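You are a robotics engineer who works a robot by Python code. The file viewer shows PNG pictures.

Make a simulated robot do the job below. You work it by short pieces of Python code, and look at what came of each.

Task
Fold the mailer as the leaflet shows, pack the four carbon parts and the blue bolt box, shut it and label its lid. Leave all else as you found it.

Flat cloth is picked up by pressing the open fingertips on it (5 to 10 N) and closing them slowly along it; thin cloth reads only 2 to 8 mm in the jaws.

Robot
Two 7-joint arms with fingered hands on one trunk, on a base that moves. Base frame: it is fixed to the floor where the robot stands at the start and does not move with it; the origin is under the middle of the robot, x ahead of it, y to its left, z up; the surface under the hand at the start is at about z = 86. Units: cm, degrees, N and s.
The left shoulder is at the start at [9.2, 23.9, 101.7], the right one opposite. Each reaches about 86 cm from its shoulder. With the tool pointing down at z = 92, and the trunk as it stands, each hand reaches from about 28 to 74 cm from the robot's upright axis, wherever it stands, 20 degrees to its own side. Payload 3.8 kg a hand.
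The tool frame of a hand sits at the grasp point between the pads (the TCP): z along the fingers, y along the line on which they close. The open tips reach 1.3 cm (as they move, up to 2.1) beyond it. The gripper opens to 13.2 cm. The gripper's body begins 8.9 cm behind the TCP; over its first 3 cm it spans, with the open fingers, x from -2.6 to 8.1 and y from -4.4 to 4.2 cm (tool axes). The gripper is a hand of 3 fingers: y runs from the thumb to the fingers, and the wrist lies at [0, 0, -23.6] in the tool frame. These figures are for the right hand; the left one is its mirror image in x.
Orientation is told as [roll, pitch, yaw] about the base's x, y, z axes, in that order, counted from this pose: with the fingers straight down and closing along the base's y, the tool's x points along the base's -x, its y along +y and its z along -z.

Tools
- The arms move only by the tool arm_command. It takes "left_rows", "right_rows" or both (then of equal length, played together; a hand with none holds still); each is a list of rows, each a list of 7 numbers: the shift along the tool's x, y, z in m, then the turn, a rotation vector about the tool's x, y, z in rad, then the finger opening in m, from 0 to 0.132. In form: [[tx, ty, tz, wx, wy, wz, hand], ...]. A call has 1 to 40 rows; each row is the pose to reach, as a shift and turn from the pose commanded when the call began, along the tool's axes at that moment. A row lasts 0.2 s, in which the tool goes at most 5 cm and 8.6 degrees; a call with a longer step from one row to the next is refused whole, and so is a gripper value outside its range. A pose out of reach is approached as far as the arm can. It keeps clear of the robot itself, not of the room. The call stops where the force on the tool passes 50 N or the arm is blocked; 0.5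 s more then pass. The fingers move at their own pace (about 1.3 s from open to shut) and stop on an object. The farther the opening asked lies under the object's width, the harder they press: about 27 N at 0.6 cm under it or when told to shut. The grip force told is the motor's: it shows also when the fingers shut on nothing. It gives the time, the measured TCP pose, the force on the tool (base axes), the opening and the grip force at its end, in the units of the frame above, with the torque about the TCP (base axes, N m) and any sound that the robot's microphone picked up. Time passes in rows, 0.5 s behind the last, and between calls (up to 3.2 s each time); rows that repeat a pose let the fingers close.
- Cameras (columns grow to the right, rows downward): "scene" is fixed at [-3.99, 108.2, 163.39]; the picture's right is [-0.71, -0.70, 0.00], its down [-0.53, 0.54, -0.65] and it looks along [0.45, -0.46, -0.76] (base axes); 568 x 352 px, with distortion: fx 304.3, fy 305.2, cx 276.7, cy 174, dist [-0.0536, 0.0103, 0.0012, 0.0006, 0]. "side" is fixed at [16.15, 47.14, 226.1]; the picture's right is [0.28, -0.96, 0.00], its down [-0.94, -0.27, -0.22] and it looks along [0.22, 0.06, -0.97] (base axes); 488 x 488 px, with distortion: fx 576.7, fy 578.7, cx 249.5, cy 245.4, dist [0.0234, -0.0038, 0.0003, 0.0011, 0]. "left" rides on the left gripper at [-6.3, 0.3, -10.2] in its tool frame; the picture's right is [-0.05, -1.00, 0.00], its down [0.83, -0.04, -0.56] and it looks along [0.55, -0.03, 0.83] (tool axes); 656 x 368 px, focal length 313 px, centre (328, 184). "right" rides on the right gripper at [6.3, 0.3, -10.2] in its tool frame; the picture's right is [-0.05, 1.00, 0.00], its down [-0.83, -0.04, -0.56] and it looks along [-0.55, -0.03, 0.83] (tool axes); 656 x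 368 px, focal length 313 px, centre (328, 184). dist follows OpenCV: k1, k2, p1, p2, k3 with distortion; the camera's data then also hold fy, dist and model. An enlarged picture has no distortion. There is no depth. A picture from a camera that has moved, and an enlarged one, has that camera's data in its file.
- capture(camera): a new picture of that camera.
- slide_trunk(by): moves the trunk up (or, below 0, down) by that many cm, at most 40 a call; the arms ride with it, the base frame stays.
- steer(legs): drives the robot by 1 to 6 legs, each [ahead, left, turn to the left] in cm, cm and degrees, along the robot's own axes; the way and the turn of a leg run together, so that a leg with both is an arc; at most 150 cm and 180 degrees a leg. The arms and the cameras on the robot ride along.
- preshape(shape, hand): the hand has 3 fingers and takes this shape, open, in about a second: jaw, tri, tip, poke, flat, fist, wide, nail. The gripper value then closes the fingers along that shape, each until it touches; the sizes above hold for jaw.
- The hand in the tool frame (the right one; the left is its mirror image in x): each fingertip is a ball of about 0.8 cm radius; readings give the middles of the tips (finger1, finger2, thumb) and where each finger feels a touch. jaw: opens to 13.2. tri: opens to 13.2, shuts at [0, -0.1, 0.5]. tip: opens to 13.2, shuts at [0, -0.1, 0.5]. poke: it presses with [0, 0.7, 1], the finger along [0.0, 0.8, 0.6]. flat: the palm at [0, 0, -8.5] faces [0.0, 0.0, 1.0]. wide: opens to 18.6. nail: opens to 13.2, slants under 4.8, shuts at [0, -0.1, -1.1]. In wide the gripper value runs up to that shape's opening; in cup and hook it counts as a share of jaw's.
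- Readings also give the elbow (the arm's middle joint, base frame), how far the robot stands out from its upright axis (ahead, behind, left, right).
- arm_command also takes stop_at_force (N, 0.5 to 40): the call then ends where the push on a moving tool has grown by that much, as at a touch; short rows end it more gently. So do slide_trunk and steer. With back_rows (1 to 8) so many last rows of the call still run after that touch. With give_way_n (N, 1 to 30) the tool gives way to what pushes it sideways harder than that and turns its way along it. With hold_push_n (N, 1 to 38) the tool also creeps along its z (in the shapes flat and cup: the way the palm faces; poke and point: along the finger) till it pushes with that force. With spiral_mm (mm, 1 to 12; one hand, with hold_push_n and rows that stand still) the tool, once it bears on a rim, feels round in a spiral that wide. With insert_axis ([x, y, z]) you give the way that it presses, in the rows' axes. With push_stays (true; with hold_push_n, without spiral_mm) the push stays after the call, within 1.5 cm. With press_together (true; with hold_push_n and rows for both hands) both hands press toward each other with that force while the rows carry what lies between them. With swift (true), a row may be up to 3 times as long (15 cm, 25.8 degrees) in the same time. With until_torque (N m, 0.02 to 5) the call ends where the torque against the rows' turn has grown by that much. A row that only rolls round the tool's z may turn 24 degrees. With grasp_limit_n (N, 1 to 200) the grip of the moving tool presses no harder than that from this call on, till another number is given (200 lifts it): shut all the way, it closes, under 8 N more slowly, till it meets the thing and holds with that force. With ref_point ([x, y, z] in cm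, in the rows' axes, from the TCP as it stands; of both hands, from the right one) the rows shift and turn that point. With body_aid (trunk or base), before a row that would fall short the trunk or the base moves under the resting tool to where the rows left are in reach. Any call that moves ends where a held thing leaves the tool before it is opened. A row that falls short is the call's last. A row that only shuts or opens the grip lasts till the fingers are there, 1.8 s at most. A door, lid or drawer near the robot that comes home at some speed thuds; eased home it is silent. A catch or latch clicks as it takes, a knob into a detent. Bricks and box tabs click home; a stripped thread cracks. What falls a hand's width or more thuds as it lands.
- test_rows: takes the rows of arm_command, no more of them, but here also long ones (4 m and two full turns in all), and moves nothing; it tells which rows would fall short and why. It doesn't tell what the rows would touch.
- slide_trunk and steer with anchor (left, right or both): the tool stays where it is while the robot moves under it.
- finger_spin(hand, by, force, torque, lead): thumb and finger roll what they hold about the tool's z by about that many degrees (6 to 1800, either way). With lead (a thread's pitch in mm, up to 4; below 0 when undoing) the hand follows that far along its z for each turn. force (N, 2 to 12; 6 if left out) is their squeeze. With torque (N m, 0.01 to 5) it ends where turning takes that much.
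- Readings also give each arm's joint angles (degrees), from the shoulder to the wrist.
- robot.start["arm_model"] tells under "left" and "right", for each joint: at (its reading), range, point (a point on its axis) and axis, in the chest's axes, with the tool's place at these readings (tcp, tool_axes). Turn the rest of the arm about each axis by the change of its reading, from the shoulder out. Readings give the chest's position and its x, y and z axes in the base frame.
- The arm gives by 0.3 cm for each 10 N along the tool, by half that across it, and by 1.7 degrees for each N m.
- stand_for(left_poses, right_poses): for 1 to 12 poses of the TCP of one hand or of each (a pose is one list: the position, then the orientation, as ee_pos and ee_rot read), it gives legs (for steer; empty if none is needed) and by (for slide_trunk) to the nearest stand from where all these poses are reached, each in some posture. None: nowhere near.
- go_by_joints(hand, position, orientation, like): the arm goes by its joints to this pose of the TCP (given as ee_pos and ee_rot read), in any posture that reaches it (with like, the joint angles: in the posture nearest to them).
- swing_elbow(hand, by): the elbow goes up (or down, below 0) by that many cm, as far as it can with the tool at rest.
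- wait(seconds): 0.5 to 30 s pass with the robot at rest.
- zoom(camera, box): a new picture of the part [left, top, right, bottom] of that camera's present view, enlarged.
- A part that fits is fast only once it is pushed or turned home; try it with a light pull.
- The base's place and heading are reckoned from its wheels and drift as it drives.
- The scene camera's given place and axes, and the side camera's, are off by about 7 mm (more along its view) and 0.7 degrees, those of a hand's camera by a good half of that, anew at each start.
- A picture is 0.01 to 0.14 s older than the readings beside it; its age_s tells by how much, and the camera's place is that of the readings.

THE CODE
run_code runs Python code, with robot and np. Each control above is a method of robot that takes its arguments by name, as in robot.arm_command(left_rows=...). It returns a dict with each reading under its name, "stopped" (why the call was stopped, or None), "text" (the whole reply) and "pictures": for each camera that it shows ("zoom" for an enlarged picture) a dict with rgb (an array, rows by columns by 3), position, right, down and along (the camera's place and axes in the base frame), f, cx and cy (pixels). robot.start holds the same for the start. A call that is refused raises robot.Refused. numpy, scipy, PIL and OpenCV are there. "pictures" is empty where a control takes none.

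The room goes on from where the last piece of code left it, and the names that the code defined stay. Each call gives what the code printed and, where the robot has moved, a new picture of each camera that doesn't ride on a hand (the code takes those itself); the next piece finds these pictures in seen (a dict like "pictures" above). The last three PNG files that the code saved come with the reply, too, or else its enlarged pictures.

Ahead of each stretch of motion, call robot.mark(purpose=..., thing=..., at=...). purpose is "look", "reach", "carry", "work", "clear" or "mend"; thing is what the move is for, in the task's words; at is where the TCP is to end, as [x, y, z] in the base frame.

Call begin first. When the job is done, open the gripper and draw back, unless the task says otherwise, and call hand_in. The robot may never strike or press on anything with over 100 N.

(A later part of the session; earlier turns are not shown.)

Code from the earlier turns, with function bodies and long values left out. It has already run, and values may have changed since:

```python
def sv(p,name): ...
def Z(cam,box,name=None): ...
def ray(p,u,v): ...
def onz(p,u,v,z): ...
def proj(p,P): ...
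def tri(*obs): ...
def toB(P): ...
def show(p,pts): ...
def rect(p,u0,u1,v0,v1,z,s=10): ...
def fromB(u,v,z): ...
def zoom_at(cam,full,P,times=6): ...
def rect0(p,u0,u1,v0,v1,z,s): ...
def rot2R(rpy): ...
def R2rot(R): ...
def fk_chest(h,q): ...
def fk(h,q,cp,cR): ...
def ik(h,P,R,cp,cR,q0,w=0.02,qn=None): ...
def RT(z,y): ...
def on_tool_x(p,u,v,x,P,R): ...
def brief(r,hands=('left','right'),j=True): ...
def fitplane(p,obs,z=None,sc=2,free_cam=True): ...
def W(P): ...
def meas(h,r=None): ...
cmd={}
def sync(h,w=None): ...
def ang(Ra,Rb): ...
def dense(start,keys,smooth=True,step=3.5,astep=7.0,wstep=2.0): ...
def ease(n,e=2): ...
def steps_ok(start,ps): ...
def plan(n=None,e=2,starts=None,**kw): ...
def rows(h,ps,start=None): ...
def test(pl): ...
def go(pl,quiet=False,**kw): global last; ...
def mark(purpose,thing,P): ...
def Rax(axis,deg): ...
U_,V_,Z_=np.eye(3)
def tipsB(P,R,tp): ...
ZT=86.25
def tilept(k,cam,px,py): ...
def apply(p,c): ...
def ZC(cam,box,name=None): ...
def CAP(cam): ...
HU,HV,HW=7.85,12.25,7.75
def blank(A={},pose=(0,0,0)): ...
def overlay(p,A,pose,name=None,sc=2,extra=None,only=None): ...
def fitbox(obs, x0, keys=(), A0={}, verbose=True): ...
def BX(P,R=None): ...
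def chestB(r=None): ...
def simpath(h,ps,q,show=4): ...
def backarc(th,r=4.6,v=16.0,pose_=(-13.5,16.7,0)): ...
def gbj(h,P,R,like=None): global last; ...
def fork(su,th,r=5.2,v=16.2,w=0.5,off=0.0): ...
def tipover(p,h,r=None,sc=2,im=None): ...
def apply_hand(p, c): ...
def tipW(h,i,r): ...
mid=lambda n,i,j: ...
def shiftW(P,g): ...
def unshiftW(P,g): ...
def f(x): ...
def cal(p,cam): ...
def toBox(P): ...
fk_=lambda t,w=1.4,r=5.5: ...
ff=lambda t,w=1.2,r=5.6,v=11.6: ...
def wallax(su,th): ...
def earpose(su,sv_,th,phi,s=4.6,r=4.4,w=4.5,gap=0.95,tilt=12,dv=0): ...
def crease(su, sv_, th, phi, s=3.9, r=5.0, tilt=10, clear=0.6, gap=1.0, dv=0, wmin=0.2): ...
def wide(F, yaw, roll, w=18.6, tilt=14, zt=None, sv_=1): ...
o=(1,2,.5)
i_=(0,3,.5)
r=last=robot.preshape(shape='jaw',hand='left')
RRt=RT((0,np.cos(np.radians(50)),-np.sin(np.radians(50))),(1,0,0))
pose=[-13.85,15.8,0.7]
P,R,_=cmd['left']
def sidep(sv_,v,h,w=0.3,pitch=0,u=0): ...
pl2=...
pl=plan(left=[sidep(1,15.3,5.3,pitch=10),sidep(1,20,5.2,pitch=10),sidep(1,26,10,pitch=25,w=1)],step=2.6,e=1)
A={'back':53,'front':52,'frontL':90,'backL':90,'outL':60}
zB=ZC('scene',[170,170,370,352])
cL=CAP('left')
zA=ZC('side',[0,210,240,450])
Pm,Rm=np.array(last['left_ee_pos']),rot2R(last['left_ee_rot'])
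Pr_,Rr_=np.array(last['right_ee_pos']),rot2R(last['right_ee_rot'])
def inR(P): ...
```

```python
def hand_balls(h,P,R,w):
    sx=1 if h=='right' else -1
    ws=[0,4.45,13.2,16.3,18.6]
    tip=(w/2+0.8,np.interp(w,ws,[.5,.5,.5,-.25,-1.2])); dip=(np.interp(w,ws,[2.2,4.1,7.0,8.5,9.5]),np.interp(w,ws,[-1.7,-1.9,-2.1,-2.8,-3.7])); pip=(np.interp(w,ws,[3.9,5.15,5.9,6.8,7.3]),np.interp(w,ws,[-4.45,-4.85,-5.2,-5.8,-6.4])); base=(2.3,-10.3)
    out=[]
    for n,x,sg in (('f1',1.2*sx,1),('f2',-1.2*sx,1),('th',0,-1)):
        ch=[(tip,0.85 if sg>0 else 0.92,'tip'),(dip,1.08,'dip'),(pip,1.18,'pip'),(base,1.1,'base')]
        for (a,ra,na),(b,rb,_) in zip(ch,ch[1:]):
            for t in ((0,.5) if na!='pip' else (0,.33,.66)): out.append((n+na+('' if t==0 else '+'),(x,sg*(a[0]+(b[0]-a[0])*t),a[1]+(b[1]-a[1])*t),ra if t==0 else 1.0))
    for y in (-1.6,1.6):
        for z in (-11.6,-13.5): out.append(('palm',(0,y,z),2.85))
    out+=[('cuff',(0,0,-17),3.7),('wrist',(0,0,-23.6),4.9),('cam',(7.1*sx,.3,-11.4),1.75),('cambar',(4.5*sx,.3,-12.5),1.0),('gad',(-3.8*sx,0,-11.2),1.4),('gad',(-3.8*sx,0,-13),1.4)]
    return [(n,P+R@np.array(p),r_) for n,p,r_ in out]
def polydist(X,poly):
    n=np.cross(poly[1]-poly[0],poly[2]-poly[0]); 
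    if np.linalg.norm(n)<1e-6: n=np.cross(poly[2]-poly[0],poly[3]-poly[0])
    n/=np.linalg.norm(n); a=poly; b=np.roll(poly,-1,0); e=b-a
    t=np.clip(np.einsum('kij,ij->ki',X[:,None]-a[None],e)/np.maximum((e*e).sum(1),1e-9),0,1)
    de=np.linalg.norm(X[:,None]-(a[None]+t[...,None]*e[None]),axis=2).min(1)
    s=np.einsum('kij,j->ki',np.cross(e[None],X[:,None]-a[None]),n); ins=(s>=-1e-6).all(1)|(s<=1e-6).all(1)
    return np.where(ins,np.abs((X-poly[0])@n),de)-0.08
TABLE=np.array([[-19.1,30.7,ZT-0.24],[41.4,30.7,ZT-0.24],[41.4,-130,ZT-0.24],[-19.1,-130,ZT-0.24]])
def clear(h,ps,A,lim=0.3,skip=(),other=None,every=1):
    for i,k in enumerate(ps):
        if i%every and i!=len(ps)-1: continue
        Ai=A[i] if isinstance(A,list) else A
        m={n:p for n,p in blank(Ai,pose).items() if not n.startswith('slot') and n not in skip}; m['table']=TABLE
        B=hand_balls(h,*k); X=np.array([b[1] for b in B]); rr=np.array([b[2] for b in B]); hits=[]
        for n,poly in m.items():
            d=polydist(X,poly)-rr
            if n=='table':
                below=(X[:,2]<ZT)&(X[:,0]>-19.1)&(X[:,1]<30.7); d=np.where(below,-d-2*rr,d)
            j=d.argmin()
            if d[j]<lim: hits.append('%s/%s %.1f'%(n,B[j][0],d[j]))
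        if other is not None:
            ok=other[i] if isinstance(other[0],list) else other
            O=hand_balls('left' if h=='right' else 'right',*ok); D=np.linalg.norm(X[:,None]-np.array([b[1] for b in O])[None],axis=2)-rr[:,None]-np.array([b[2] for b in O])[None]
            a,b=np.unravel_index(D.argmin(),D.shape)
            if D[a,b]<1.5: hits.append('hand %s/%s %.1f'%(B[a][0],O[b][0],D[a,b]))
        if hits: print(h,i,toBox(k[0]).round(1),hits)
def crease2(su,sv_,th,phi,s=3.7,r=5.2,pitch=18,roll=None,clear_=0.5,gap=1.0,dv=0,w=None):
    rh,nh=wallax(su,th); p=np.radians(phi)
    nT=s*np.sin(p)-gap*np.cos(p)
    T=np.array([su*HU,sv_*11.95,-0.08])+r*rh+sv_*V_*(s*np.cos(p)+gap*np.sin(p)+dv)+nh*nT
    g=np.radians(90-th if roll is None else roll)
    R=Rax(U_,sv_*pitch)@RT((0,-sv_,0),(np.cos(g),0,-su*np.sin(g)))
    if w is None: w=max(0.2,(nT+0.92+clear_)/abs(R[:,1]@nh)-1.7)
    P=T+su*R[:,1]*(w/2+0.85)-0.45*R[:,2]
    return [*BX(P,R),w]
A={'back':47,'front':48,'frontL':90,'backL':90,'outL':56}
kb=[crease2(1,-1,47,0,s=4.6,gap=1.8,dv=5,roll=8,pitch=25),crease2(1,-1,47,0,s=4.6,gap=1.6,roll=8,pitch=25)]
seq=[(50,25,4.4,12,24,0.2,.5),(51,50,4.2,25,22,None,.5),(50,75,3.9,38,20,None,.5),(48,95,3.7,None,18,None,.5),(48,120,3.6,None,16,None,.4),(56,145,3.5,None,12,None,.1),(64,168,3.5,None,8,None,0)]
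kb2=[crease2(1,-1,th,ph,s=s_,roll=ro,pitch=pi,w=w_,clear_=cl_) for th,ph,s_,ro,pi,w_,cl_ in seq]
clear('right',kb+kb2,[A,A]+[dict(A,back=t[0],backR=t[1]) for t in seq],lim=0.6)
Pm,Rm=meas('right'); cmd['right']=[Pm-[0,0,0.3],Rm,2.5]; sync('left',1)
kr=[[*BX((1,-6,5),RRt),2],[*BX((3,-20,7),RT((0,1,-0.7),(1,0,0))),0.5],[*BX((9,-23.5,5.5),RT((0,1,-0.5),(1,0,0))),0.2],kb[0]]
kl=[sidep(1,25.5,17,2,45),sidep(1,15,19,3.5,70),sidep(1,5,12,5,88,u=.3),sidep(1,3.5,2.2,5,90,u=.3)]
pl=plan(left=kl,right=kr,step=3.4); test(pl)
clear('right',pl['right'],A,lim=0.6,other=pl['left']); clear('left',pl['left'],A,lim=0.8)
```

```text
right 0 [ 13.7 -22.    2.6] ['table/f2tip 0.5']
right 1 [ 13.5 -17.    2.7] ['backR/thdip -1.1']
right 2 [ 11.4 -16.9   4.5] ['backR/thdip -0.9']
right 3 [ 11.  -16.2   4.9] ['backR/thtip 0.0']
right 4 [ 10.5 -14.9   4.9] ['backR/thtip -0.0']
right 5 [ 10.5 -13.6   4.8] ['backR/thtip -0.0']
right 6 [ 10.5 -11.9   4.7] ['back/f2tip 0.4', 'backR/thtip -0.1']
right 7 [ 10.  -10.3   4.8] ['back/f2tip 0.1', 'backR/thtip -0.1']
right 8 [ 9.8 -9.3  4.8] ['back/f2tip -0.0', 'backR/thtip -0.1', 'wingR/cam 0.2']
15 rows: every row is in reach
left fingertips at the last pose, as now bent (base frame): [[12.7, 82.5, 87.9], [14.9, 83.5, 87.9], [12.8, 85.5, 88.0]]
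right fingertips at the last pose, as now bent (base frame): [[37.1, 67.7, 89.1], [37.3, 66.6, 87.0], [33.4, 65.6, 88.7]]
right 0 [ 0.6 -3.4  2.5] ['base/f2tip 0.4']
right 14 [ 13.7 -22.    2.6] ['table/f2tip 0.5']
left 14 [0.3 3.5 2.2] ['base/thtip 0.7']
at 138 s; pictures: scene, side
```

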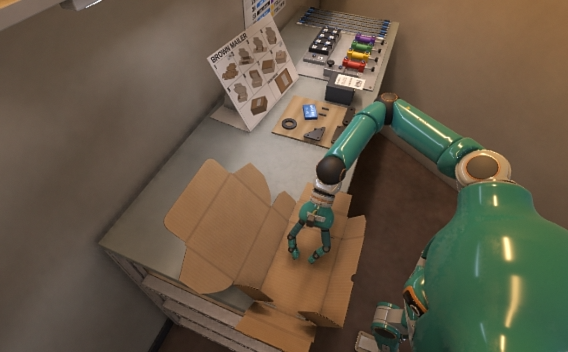

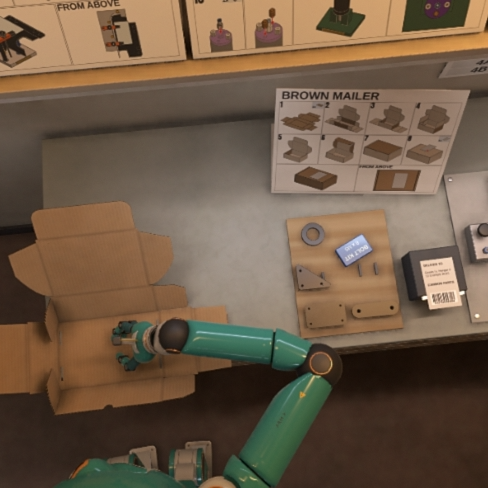

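```python
kb=[crease2(1,-1,47,0,s=5.8,r=5.7,gap=1.8,dv=3.8,roll=8,pitch=25),crease2(1,-1,47,0,s=5.8,r=5.7,gap=1.7,roll=8,pitch=25)]
kr[-1]=kb[0]
mark('reach','mailer back right ear',kb[1][0])
pl=plan(left=kl,right=kr,step=3.2)
r=go(pl,quiet=True); sync('left',5); sync('right',0.2)
P,R,w=sidep(1,3.5,1.5,5,90,u=.3)
r=go({'left':[[P,R,5]]*5},hold_push_n=14,push_stays=True)
c=CAP('right'); overlay(c,A,pose,'a.png')
zB=ZC('scene',[190,150,390,352]); overlay(zB,A,pose,'b.png')
```

```text
resync left off by [ 0.16 -0.04 -0.15] 0.5
t 143.2 stopped: None
left B [-13.44  19.26  87.6 ] rot [0.3, 0.4, -157.1] F [-2.4, 0.9, 14.3] T [-0.16, 0.01, -0.07] w 4.94 gf 0.2 ('q', [99.7, 47.3, -66.7, 115.5, 87.3, -93.6, 0.6])
right B [ 0.22 -5.89 88.93] rot [-17.5, 63.2, -86.1] F [-0.2, 0.7, -0.8] T [-0.01, -0.01, 0.0] w 0.0 gf 19.5 ('q', [68.9, 68.2, -48.3, 74.5, 144.4, -70.9, 9.9])
  > left_mean force: [-2.22, -0.35, 14.72]
  > left_still pressing with: 14
  > left_touch: [[-1.38, 3.22, 1.37], [0.97, 3.21, 1.37], [-0.33, -3.78, 1.39]]
  > right_mean force: [0.31, -0.07, -0.2]
  > left joints allow a turn about the tool's z of: [170.0, -170.0]
at 143 s; pictures: scene, side, a.png, b.png
```

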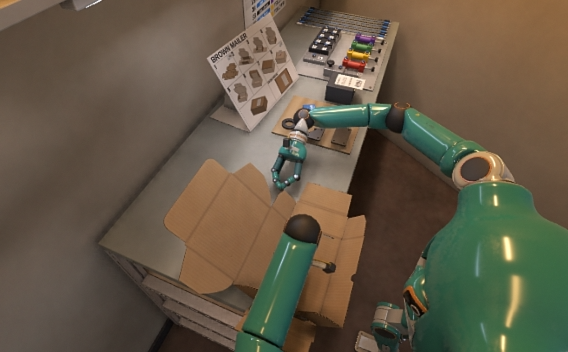

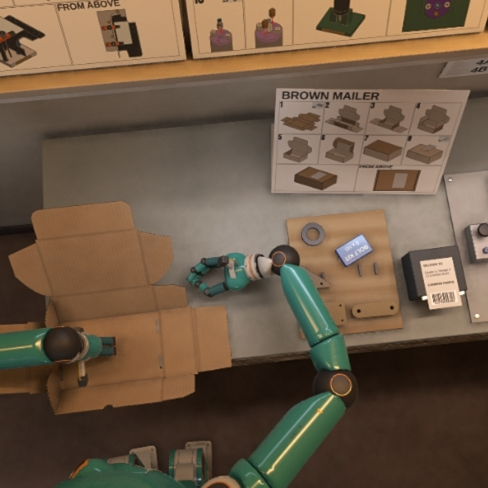

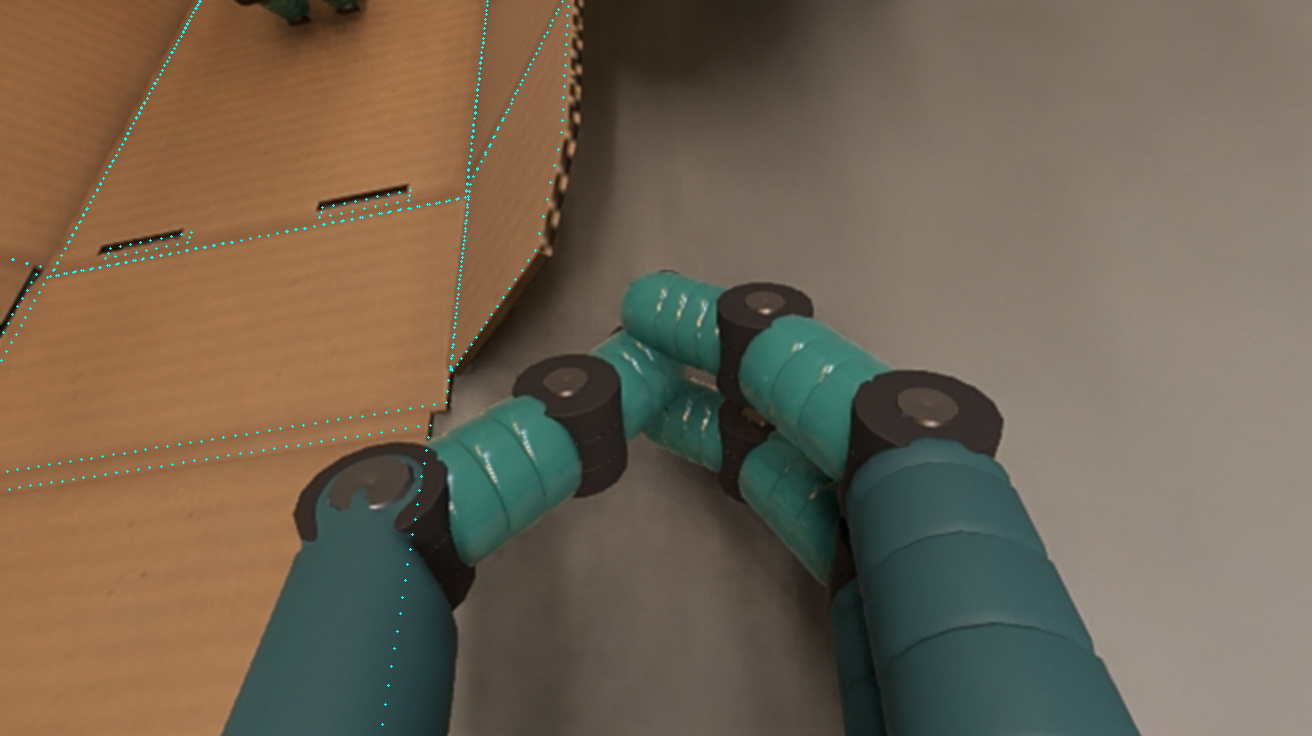

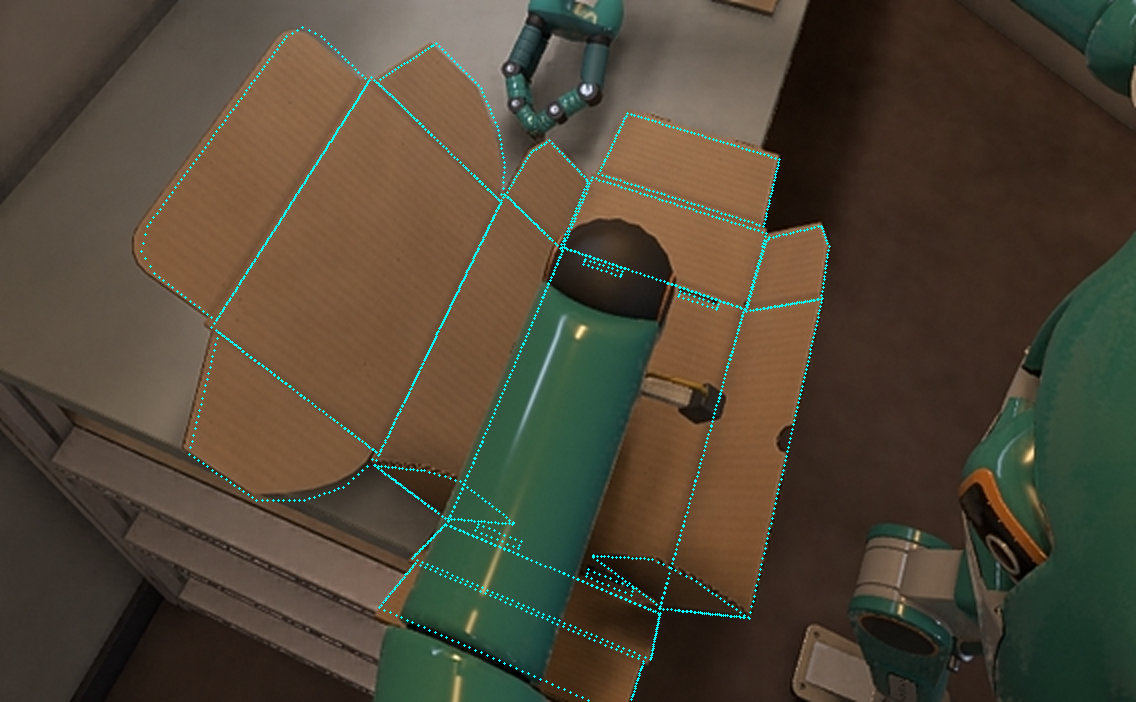

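```python
cmd['right'][2]=0.2
seq=[(50,25,5.2,5.5,12,24,0.6,.5),(51,50,4.4,5.3,25,22,None,.5),(50,75,3.9,5.2,38,20,None,.6),(48,95,3.7,5.2,None,18,None,.6),(47,120,3.6,5.2,None,16,None,.5),(55,145,3.5,5.1,None,12,None,.1),(63,168,3.5,5.0,None,8,None,0)]
kb2=[crease2(1,-1,th,ph,s=s_,r=r_,roll=ro,pitch=pi,w=w_,clear_=cl_) for th,ph,s_,r_,ro,pi,w_,cl_ in seq]
kb[1][2]=0.6
mark('work','mailer back right ear',kb2[-1][0])
pl=plan(right=[kb[1]]+kb2,step=1.1,wstep=1.0,astep=5,e=1); pl['right']+=[pl['right'][-1]]*3; test(pl)
r=go(pl,grasp_limit_n=7); print(r['right_fingertips'])
c=CAP('right'); overlay(c,dict(A,back=63,backR=165),pose,'a.png')
zB=ZC('scene',[190,150,390,352]); overlay(zB,dict(A,back=63,backR=165),pose,'b.png')
```

```text
22 rows: every row is in reach
right fingertips at the last pose, as now bent (base frame): [[27.4, 77.1, 91.8], [26.6, 76.4, 89.7], [26.7, 76.4, 90.9]]
t 148.1 stopped: None
left B [-13.42  19.05  87.64] rot [0.3, 0.4, -157.0] F [-1.3, -1.4, 14.3] T [-0.06, 0.04, -0.01] w 4.3 gf 0.7 ('q', [99.8, 47.2, -66.6, 115.5, 87.2, -93.6, 0.8])
right B [-3.97  6.63 90.9 ] rot [-73.0, 62.1, -142.3] F [0.8, 0.1, -0.3] T [0.0, 0.03, 0.0] w 2.09 gf 6.8 ('q', [56.7, 57.2, -36.8, 91.3, 144.3, -55.1, 31.9])
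  > left_mean force: [-0.85, -2.12, 15.05]
  > left_still pressing with: 14
  > left_touch: [[-1.38, 2.87, 1.19], [1.02, 2.8, 1.31], [-0.26, -2.86, 1.29]]
  > right_mean force: [1.3, -0.47, 0.32]
  > right_touch: [[1.23, 0.78, 0.43], [-1.09, 0.72, 0.46], [-0.01, -1.02, 0.63]]
  > right joints allow a turn about the tool's z of: [150.0, -220.0]
[[1.22, 1.39, 0.41], [-1.23, 1.47, 0.41], [0.0, -1.66, 0.2]]
at 149 s; pictures: scene, side, a.png, b.png
```

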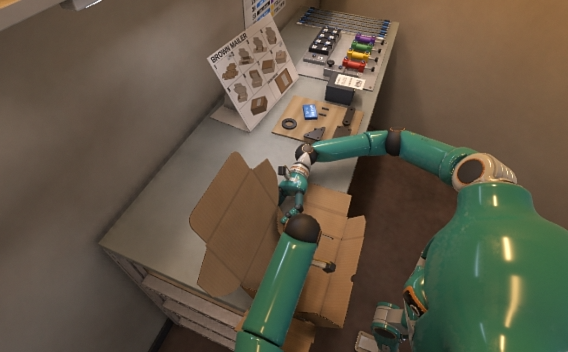

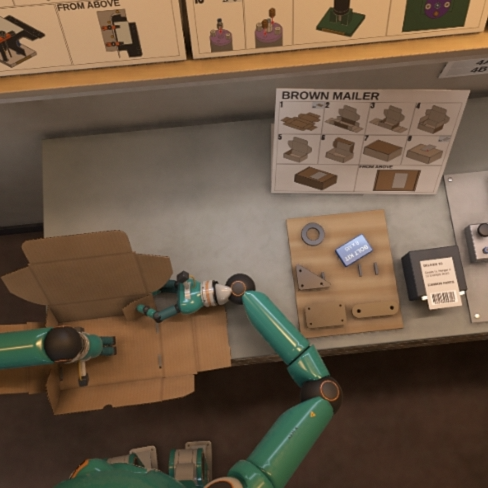

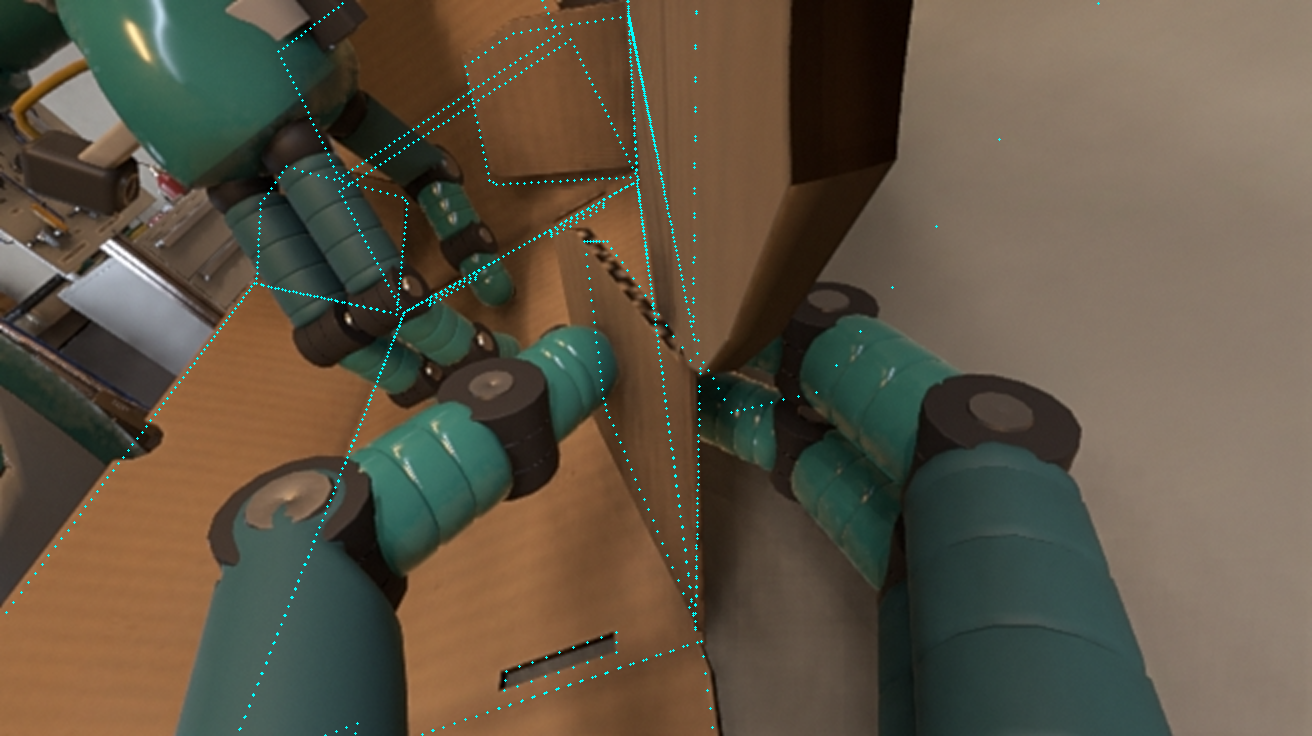

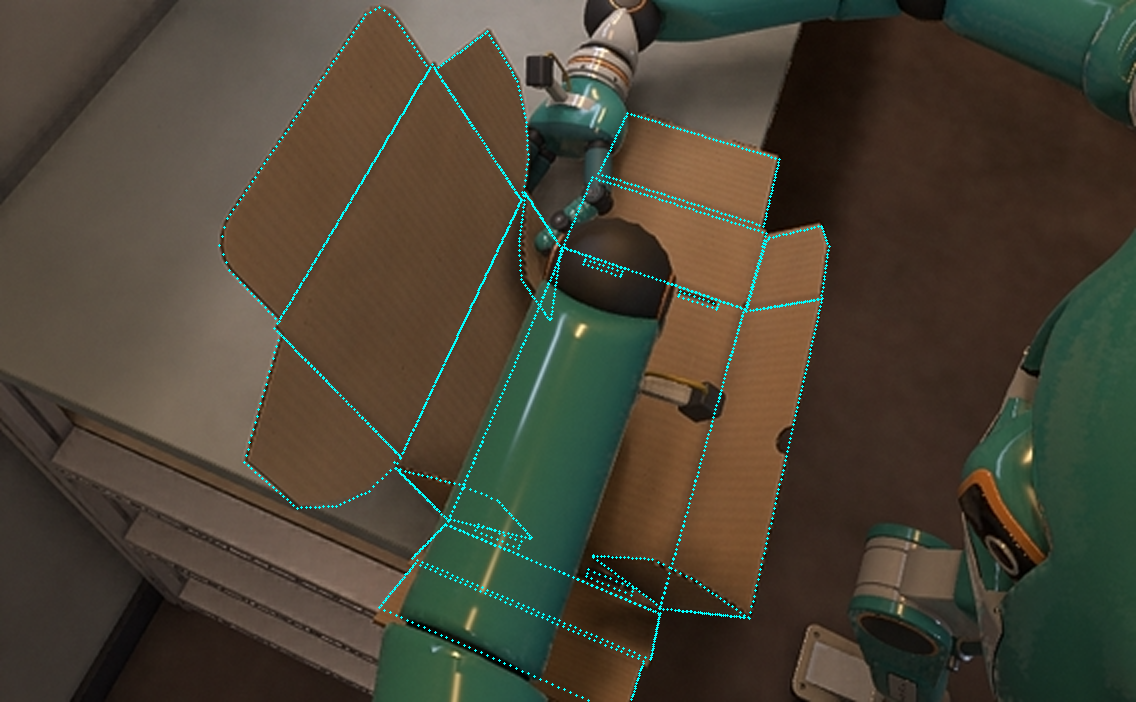

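```python
A=dict(A,back=54,backR=90)
kout=[crease2(1,-1,56,125,pitch=13,gap=1.2,r=5.2),crease2(1,-1,53,92,pitch=17,gap=1.3,dv=0.5),crease2(1,-1,53,85,pitch=20,gap=1.3,dv=5.0,roll=25,w=3.5),[*BX((-4,-24,6.5),RT((0,1,-0.35),(1,0,0.15))),1.5],crease2(-1,-1,48,0,s=5.8,r=5.4,gap=1.8,dv=4.6,roll=25,pitch=18,w=0.6),crease2(-1,-1,48,0,s=5.8,r=5.4,gap=1.7,roll=32,pitch=18,w=0.6)]
seq=[(51,25,5.2,5.2,38,17,0.6,.5),(52,50,4.4,5.0,None,15,None,.5),(51,75,3.9,5.0,None,14,None,.6),(49,95,3.7,5.0,None,12,None,.6),(48,120,3.6,5.0,None,10,None,.5),(51,145,3.6,5.0,None,8,None,.1),(55,168,3.6,5.0,None,6,None,0)]
kf=[crease2(-1,-1,th,ph,s=s_,r=r_,roll=ro,pitch=pi,w=w_,clear_=cl_) for th,ph,s_,r_,ro,pi,w_,cl_ in seq]
Lnow=[*meas('left'),5]
pl=plan(right=kout,step=2.8,wstep=1.5,e=1)
clear('right',pl['right'][3:],A,lim=0.4,other=Lnow)
clear('right',kf,[dict(A,front=t[0],frontR=t[1]) for t in seq],lim=0.4,other=Lnow)
pl2=plan(starts={'right':pl['right'][-1]},right=kf,step=1.1,wstep=1.0,astep=5,e=1)
test({'right':pl['right']+pl2['right']})
```

```text
right 12 [-13.8 -20.1   2.4] ['frontR/f1tip+ 0.1']
right 13 [-13.7 -18.4   2.4] ['frontR/f2dip -0.6']
right 0 [-11.  -17.7   4.2] ['frontR/f2dip -0.6']
right 1 [-10.4 -16.3   4.4] ['frontR/f1tip -0.1']
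right 2 [-10.2 -14.7   4.6] ['frontR/f1tip -0.2']
right 3 [-10.3 -13.4   4.5] ['frontR/f1tip -0.2']
right 4 [-10.4 -11.8   4.5] ['frontR/f1tip -0.2']
right 5 [-10.3 -10.2   4.5] ['front/thtip 0.0', 'frontR/f1tip -0.1']
right 6 [-10.4  -9.2   4.3] ['front/thtip -0.1', 'frontR/f1tip -0.1']
30 rows: every row is in reach
right fingertips at the last pose, as now bent (base frame): [[8.4, 69.2, 92.2], [9.8, 69.6, 90.3], [7.2, 68.2, 89.7]]
at 149 s; pictures: scene, side
```

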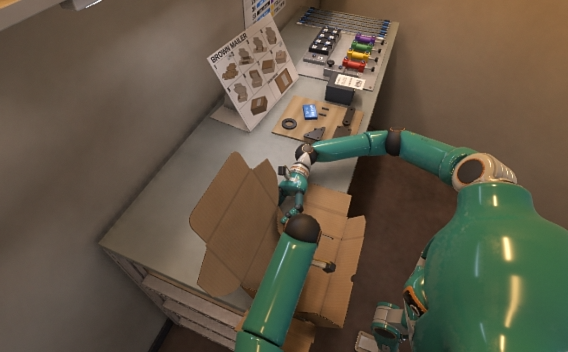

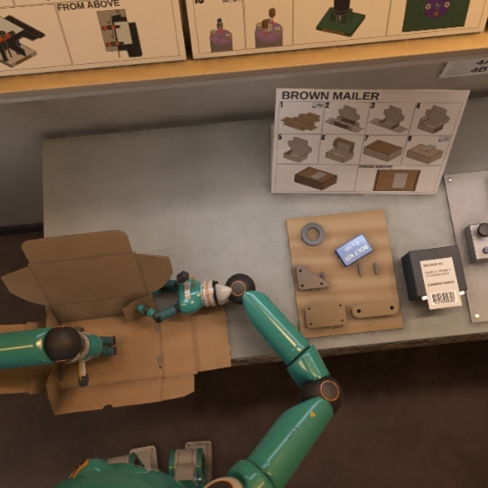

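```python
mark('reach','mailer front right ear',kout[-1][0])
pl=plan(right=kout,step=2.3,wstep=1.5,e=1)
r=go(pl,quiet=True)
mark('work','mailer front right ear',kf[-1][0])
pl2=plan(right=kf,step=1.1,wstep=1.0,astep=5,e=1); pl2['right']+=[pl2['right'][-1]]*3
r=go(pl2,grasp_limit_n=7); print(r['right_fingertips'])
c=CAP('right'); overlay(c,dict(A,front=55,frontR=165),pose,'a.png')
zB=ZC('scene',[190,150,390,352]); overlay(zB,dict(A,front=55,frontR=165),pose,'b.png')
```

```text
t 156.8 stopped: None
left B [-13.21  19.28  87.62] rot [-0.1, 0.6, -157.0] F [0.7, 2.6, 13.3] T [0.22, 0.14, -0.05] w 4.83 gf 0.5 ('q', [100.0, 47.1, -66.8, 115.3, 87.2, -94.2, 0.8])
right B [-24.19   6.81  90.49] rot [79.8, 54.6, 14.2] F [-0.3, -0.5, 0.1] T [-0.01, 0.01, 0.01] w 2.32 gf 7.0 ('q', [16.2, 55.1, -12.1, 130.7, 124.0, -49.5, -17.5])
  > left_mean force: [-0.29, 2.44, 13.43]
  > left_still pressing with: 14
  > left_touch: [[-1.51, 2.95, 1.42], [0.82, 2.95, 1.33], [-0.27, -3.87, 1.43]]
  > right_mean force: [-0.38, -0.93, -0.02]
  > right_touch: [-, [-1.03, 0.95, 0.82], [-0.09, -0.74, 0.2]]
  > right joints allow a turn about the tool's z of: [220.0, -170.0]
[[1.21, 1.98, 0.27], [-1.18, 1.63, 0.38], [0.04, -1.42, 0.21]]
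at 157 s; pictures: scene, side, a.png, b.png
```

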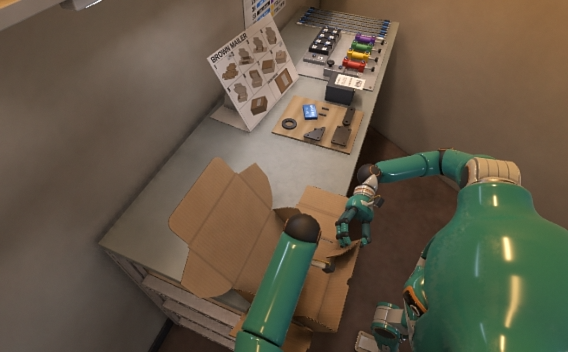

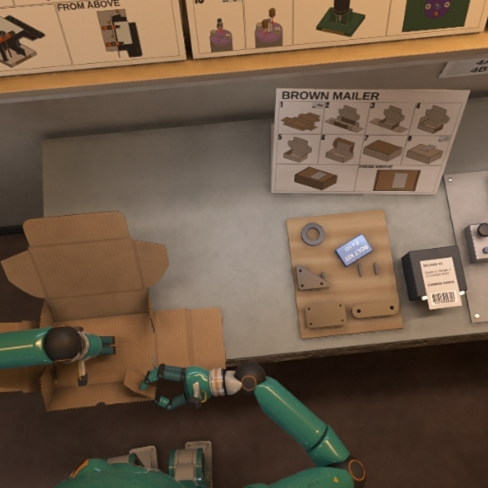

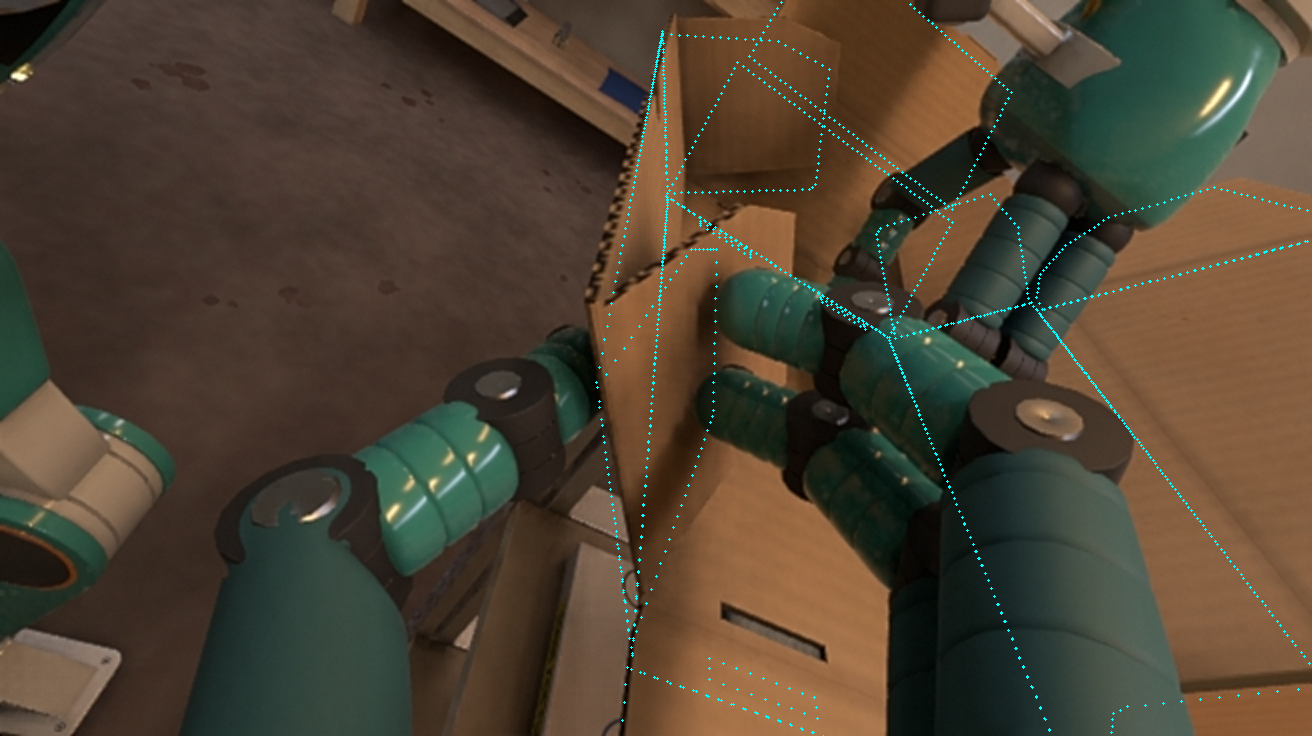

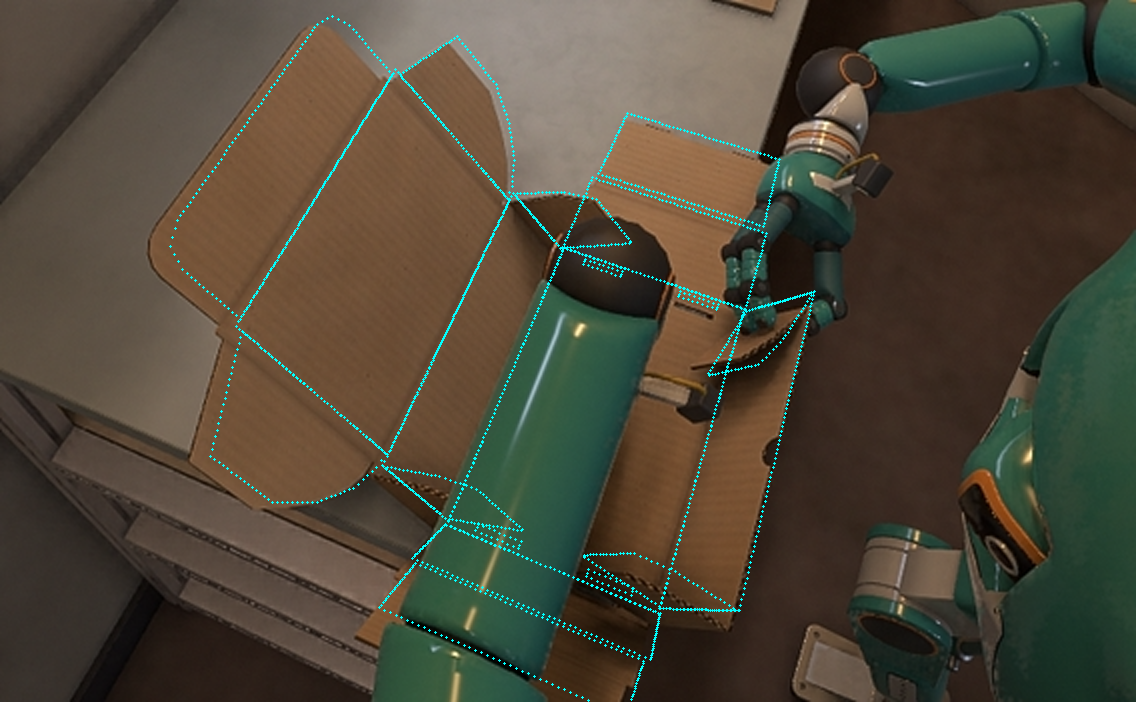

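```python
zA=ZC('side',[0,200,240,440]); 
pose,A=fitbox([(c,'slotR-1',o,724,610,2),(c,'slotR-1',i_,826,654,2),(zB,'slotR-1',i_,676,302,2),(zB,'slotR-1',o,713,317,2),(zB,'lid',1,216,332,2),(zB,'lid',2,382,78,2),(zB,'wingL',5,189,460,2),(zB,'front',1,730,630,2),(c,'front',2,588,299,2),(zB,'inL',1,356,637,2)],pose,keys=('back','front','outL'),A0=A)
overlay(zA,dict(A,frontR=148),pose,'a.png')
k=crease2(-1,-1,55,168,s=3.6,r=5.0,pitch=6,clear_=0)
print(toBox(cmd['right'][0]),toBox(k[0]),k[2])
P,R,w=cmd['right']
pl={'right':[[P,R,3.0],[(P+k[0])/2,k[1],3.0],[k[0],k[1],2.6],k,k,k]}
r=go(pl,grasp_limit_n=7); print(r['right_fingertips'])
c=CAP('right'); overlay(c,dict(A,front=55,frontR=165),pose,'b.png')
```

```text
pose [-13.56  17.08  -0.62] {'back': 52.5, 'front': 52.4, 'frontL': 90, 'backL': 90, 'outL': 53.0, 'backR': 90} res [15.2 16.9  5.4  4.1  1.5  2.4  3.9  5.8 21.5  3.8]
[-10.45 -10.69   4.3 ] [-10.39  -9.16   4.3 ] 0.9514081648435775
t 159.5 stopped: None
left B [-13.21  19.29  87.62] rot [-0.1, 0.6, -157.0] F [0.7, 2.3, 13.2] T [0.21, 0.13, -0.03] w 4.83 gf 0.8 ('q', [100.0, 47.1, -66.8, 115.3, 87.2, -94.1, 0.8])
right B [-24.14   8.29  90.57] rot [79.6, 54.6, 13.1] F [-1.2, 1.1, -0.8] T [0.03, 0.05, 0.02] w 1.91 gf 6.4 ('q', [18.0, 54.4, -15.0, 132.0, 120.4, -46.1, -14.7])
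  > left_mean force: [-0.06, 2.34, 13.5]
  > left_still pressing with: 14
  > left_touch: [[-1.54, 2.92, 1.42], [0.74, 3.01, 1.46], [-0.34, -3.73, 1.45]]
  > right_mean force: [-0.14, -0.12, 0.03]
  > right_touch: [[1.16, 0.73, 0.66], -, [0.0, -0.81, 0.14]]
  > right joints allow a turn about the tool's z of: [220.0, -170.0]
[[1.23, 1.37, 0.48], [-1.19, 1.38, 0.38], [0.0, -1.59, 0.35]]
at 160 s; pictures: scene, side, a.png, b.png
```

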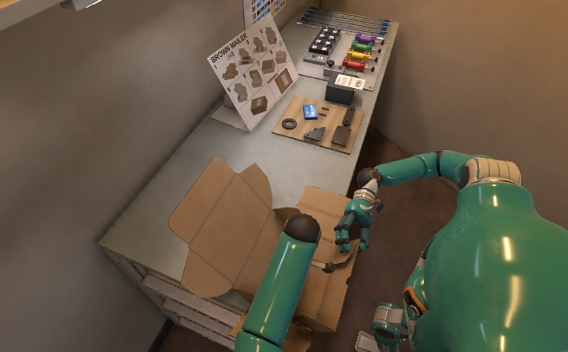

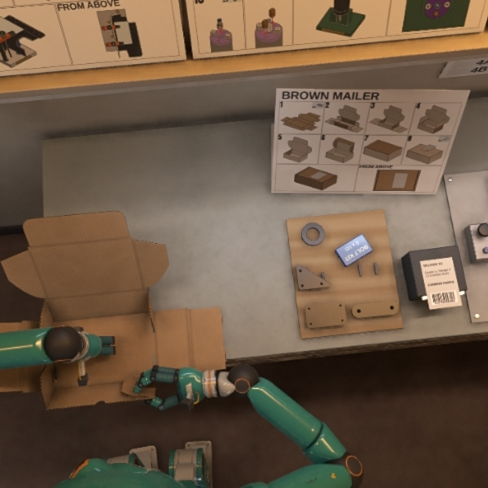

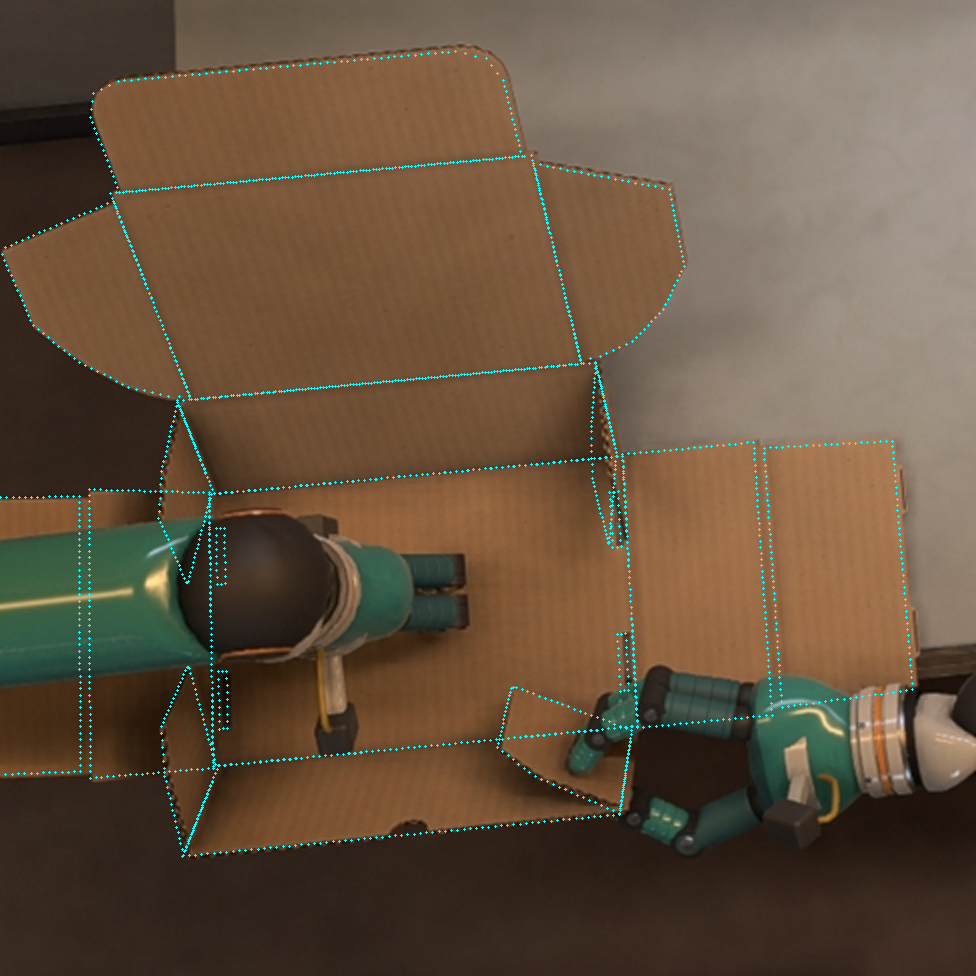

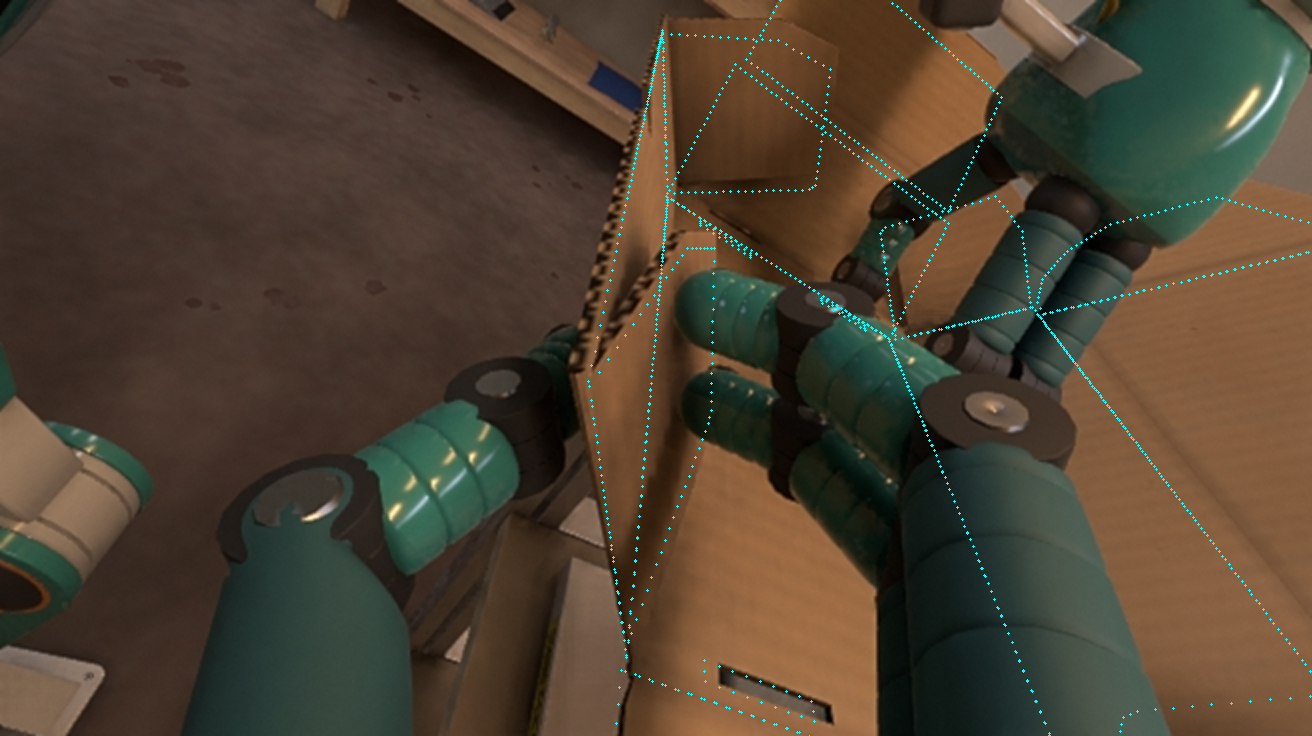

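```python
A=dict(A,frontR=90,front=52,back=52.5)
mark('reach','mailer front and back walls',BX((0,-10,4.6)))
kout=[crease2(-1,-1,53,125,pitch=9,gap=1.2,r=5.0),crease2(-1,-1,52,92,pitch=12,gap=1.3,dv=0.5,r=5.0),crease2(-1,-1,52,85,pitch=14,gap=1.3,dv=3.5,r=5.0),[*BX((1.5,-18.5,4.6),RT((0.2,1,-0.28),(1,-0.2,0.08))),11]]
pl=plan(right=kout,step=2.4,wstep=1.8,e=1); clear('right',pl['right'][3:],A,lim=0.3)
r=go(pl,quiet=True)
r=last=robot.preshape(shape='wide',hand='right'); sync('right',18.6)
c=CAP('right'); overlay(c,A,pose,'a.png')
def wideR(F,yaw,roll,w=18.6,tilt=16): return wide(F,yaw,roll,w=w,tilt=tilt,sv_=-1)
k1=wideR((13.0,-15.0,3.2),14,3); k2=wideR((12.9,-10.4,3.2),14,3); k3=wideR((9.4,-10.4,3.4),13,4); k4=wideR((9.3,-10.5,3.4),0,4.5); k45=wideR((9.2,-10.3,4.1),0,2.5,w=17.9); k5=wideR((9.15,-10.1,4.8),0,0,w=17.0)
for k,b,f in ((k1,52,52),(k2,52,52),(k3,84,52),(k4,85,52),(k45,87,70),(k5,88,87)): clear('right',[k],dict(A,back=b,front=f),lim=0.6)
```

```text
right 0 [  3.  -16.3   2.3] ['inR/gad 0.3', 'table/gad 0.5']
right 0 [  2.9 -11.7   2.3] ['back/f1dip -0.2', 'backR/f1dip -0.2', 'lid/f1tip+ 0.4', 'wingR/f1dip 0.3', 'inR/gad 0.3', 'table/gad 0.5']
right 0 [ -0.7 -11.5   2.4] ['back/f1tip+ -0.2', 'backR/f1dip -0.2', 'inR/gad 0.3', 'table/gad 0.6']
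right 0 [-0.7 -9.3  2.3] ['back/f1dip -0.5', 'backR/f1dip -0.5', 'front/thtip+ -0.3', 'frontR/thtip+ -0.2', 'outR/gad 0.6', 'inR/gad 0.2', 'table/gad 0.5']
right 0 [-0.5 -9.4  3.4] ['back/f1dip -0.6', 'backR/f1dip -0.6', 'front/thdip -0.3', 'frontR/thdip -0.3']
right 0 [-0.2 -9.5  4.6] ['back/f1dip -0.5', 'backR/f1dip -0.5', 'lid/f1dip 0.4', 'wingR/f1dip 0.4', 'front/thdip -0.2', 'frontR/thdip -0.2']
at 164 s; pictures: scene, side, a.png
```

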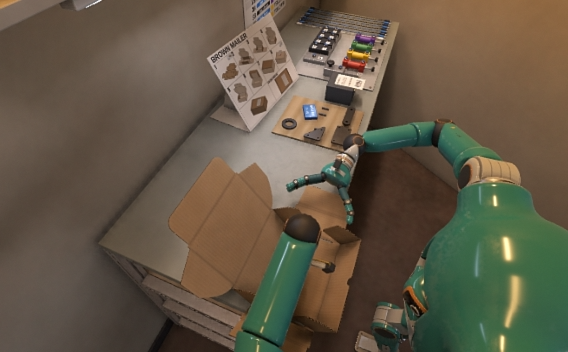

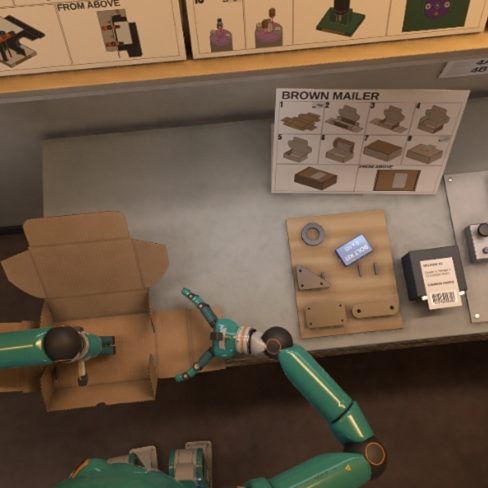

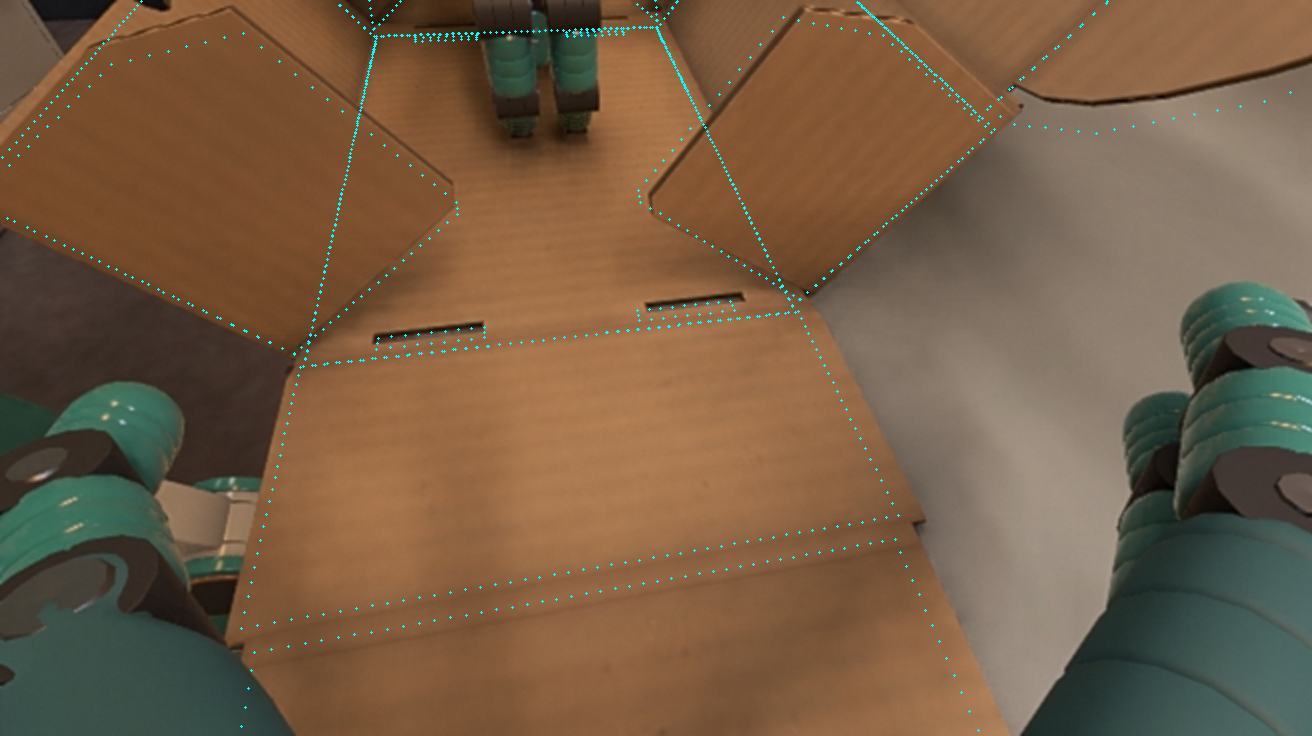

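```python
def wideR(F,yaw,roll,w=18.6,tilt=19): return wide(F,yaw,roll,w=w,tilt=tilt,sv_=-1)
k1=wideR((13.3,-15.0,3.2),14,3); k2=wideR((13.2,-10.5,3.2),14,3); k3=wideR((9.6,-10.6,3.4),13,4); k4=wideR((9.5,-10.8,3.4),0,4.8); k45=wideR((9.4,-10.6,4.1),0,2.5,w=17.9); k5=wideR((9.25,-10.35,4.8),0,0,w=17.0)
mark('work','mailer front and back walls',k5[0])
pl=plan(right=[k1,k2,k3,k4],step=1.6,astep=4.5,e=1)
pl2=plan(starts={'right':pl['right'][-1]},right=[k45,k5],step=0.7,wstep=0.5,e=1)
pl['right']+=pl2['right']+[k5]*3; test(pl)
r=go(pl,grasp_limit_n=9); print(r['right_fingertips'])
A=dict(A,back=88,front=88)
c=CAP('right'); overlay(c,A,pose,'a.png')
zB=ZC('scene',[190,150,390,352]); overlay(zB,A,pose,'b.png')
zA=ZC('side',[0,220,240,460]); overlay(zA,A,pose,'c.png')
```

```text
23 rows: every row is in reach
right fingertips at the last pose, as now bent (base frame): [[27.6, 76.1, 92.3], [27.8, 75.3, 90.0], [9.0, 68.1, 91.3]]
t 169.4 stopped: None
left B [-13.2   19.26  87.62] rot [-0.2, 0.6, -156.9] F [0.0, 2.6, 12.3] T [0.19, 0.1, 0.02] w 4.83 gf 0.2 ('q', [99.8, 47.1, -66.8, 115.3, 87.1, -94.1, 0.9])
right B [-13.82   7.02  90.82] rot [0.3, 71.0, -68.0] F [0.9, -2.7, -2.2] T [0.06, -0.07, 0.08] w 17.85 gf 5.1 ('q', [43.9, 65.0, -27.8, 118.5, 122.8, -46.6, 28.2])
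  > left_mean force: [0.17, 2.54, 12.97]
  > left_still pressing with: 14
  > left_touch: [[-1.55, 2.88, 1.41], [0.8, 2.94, 1.53], [-0.29, -3.9, 1.44]]
  > right_mean force: [0.33, -2.92, -1.63]
  > right_touch: [[1.3, 8.09, -2.67], -, [0.14, -8.72, -2.19]]
  > right joints allow a turn about the tool's z of: [180.0, -210.0]
[[1.27, 9.76, -1.0], [-1.24, 9.43, -0.62], [0.03, -9.74, -1.17]]
at 169 s; pictures: scene, side, a.png, b.png, c.png
```

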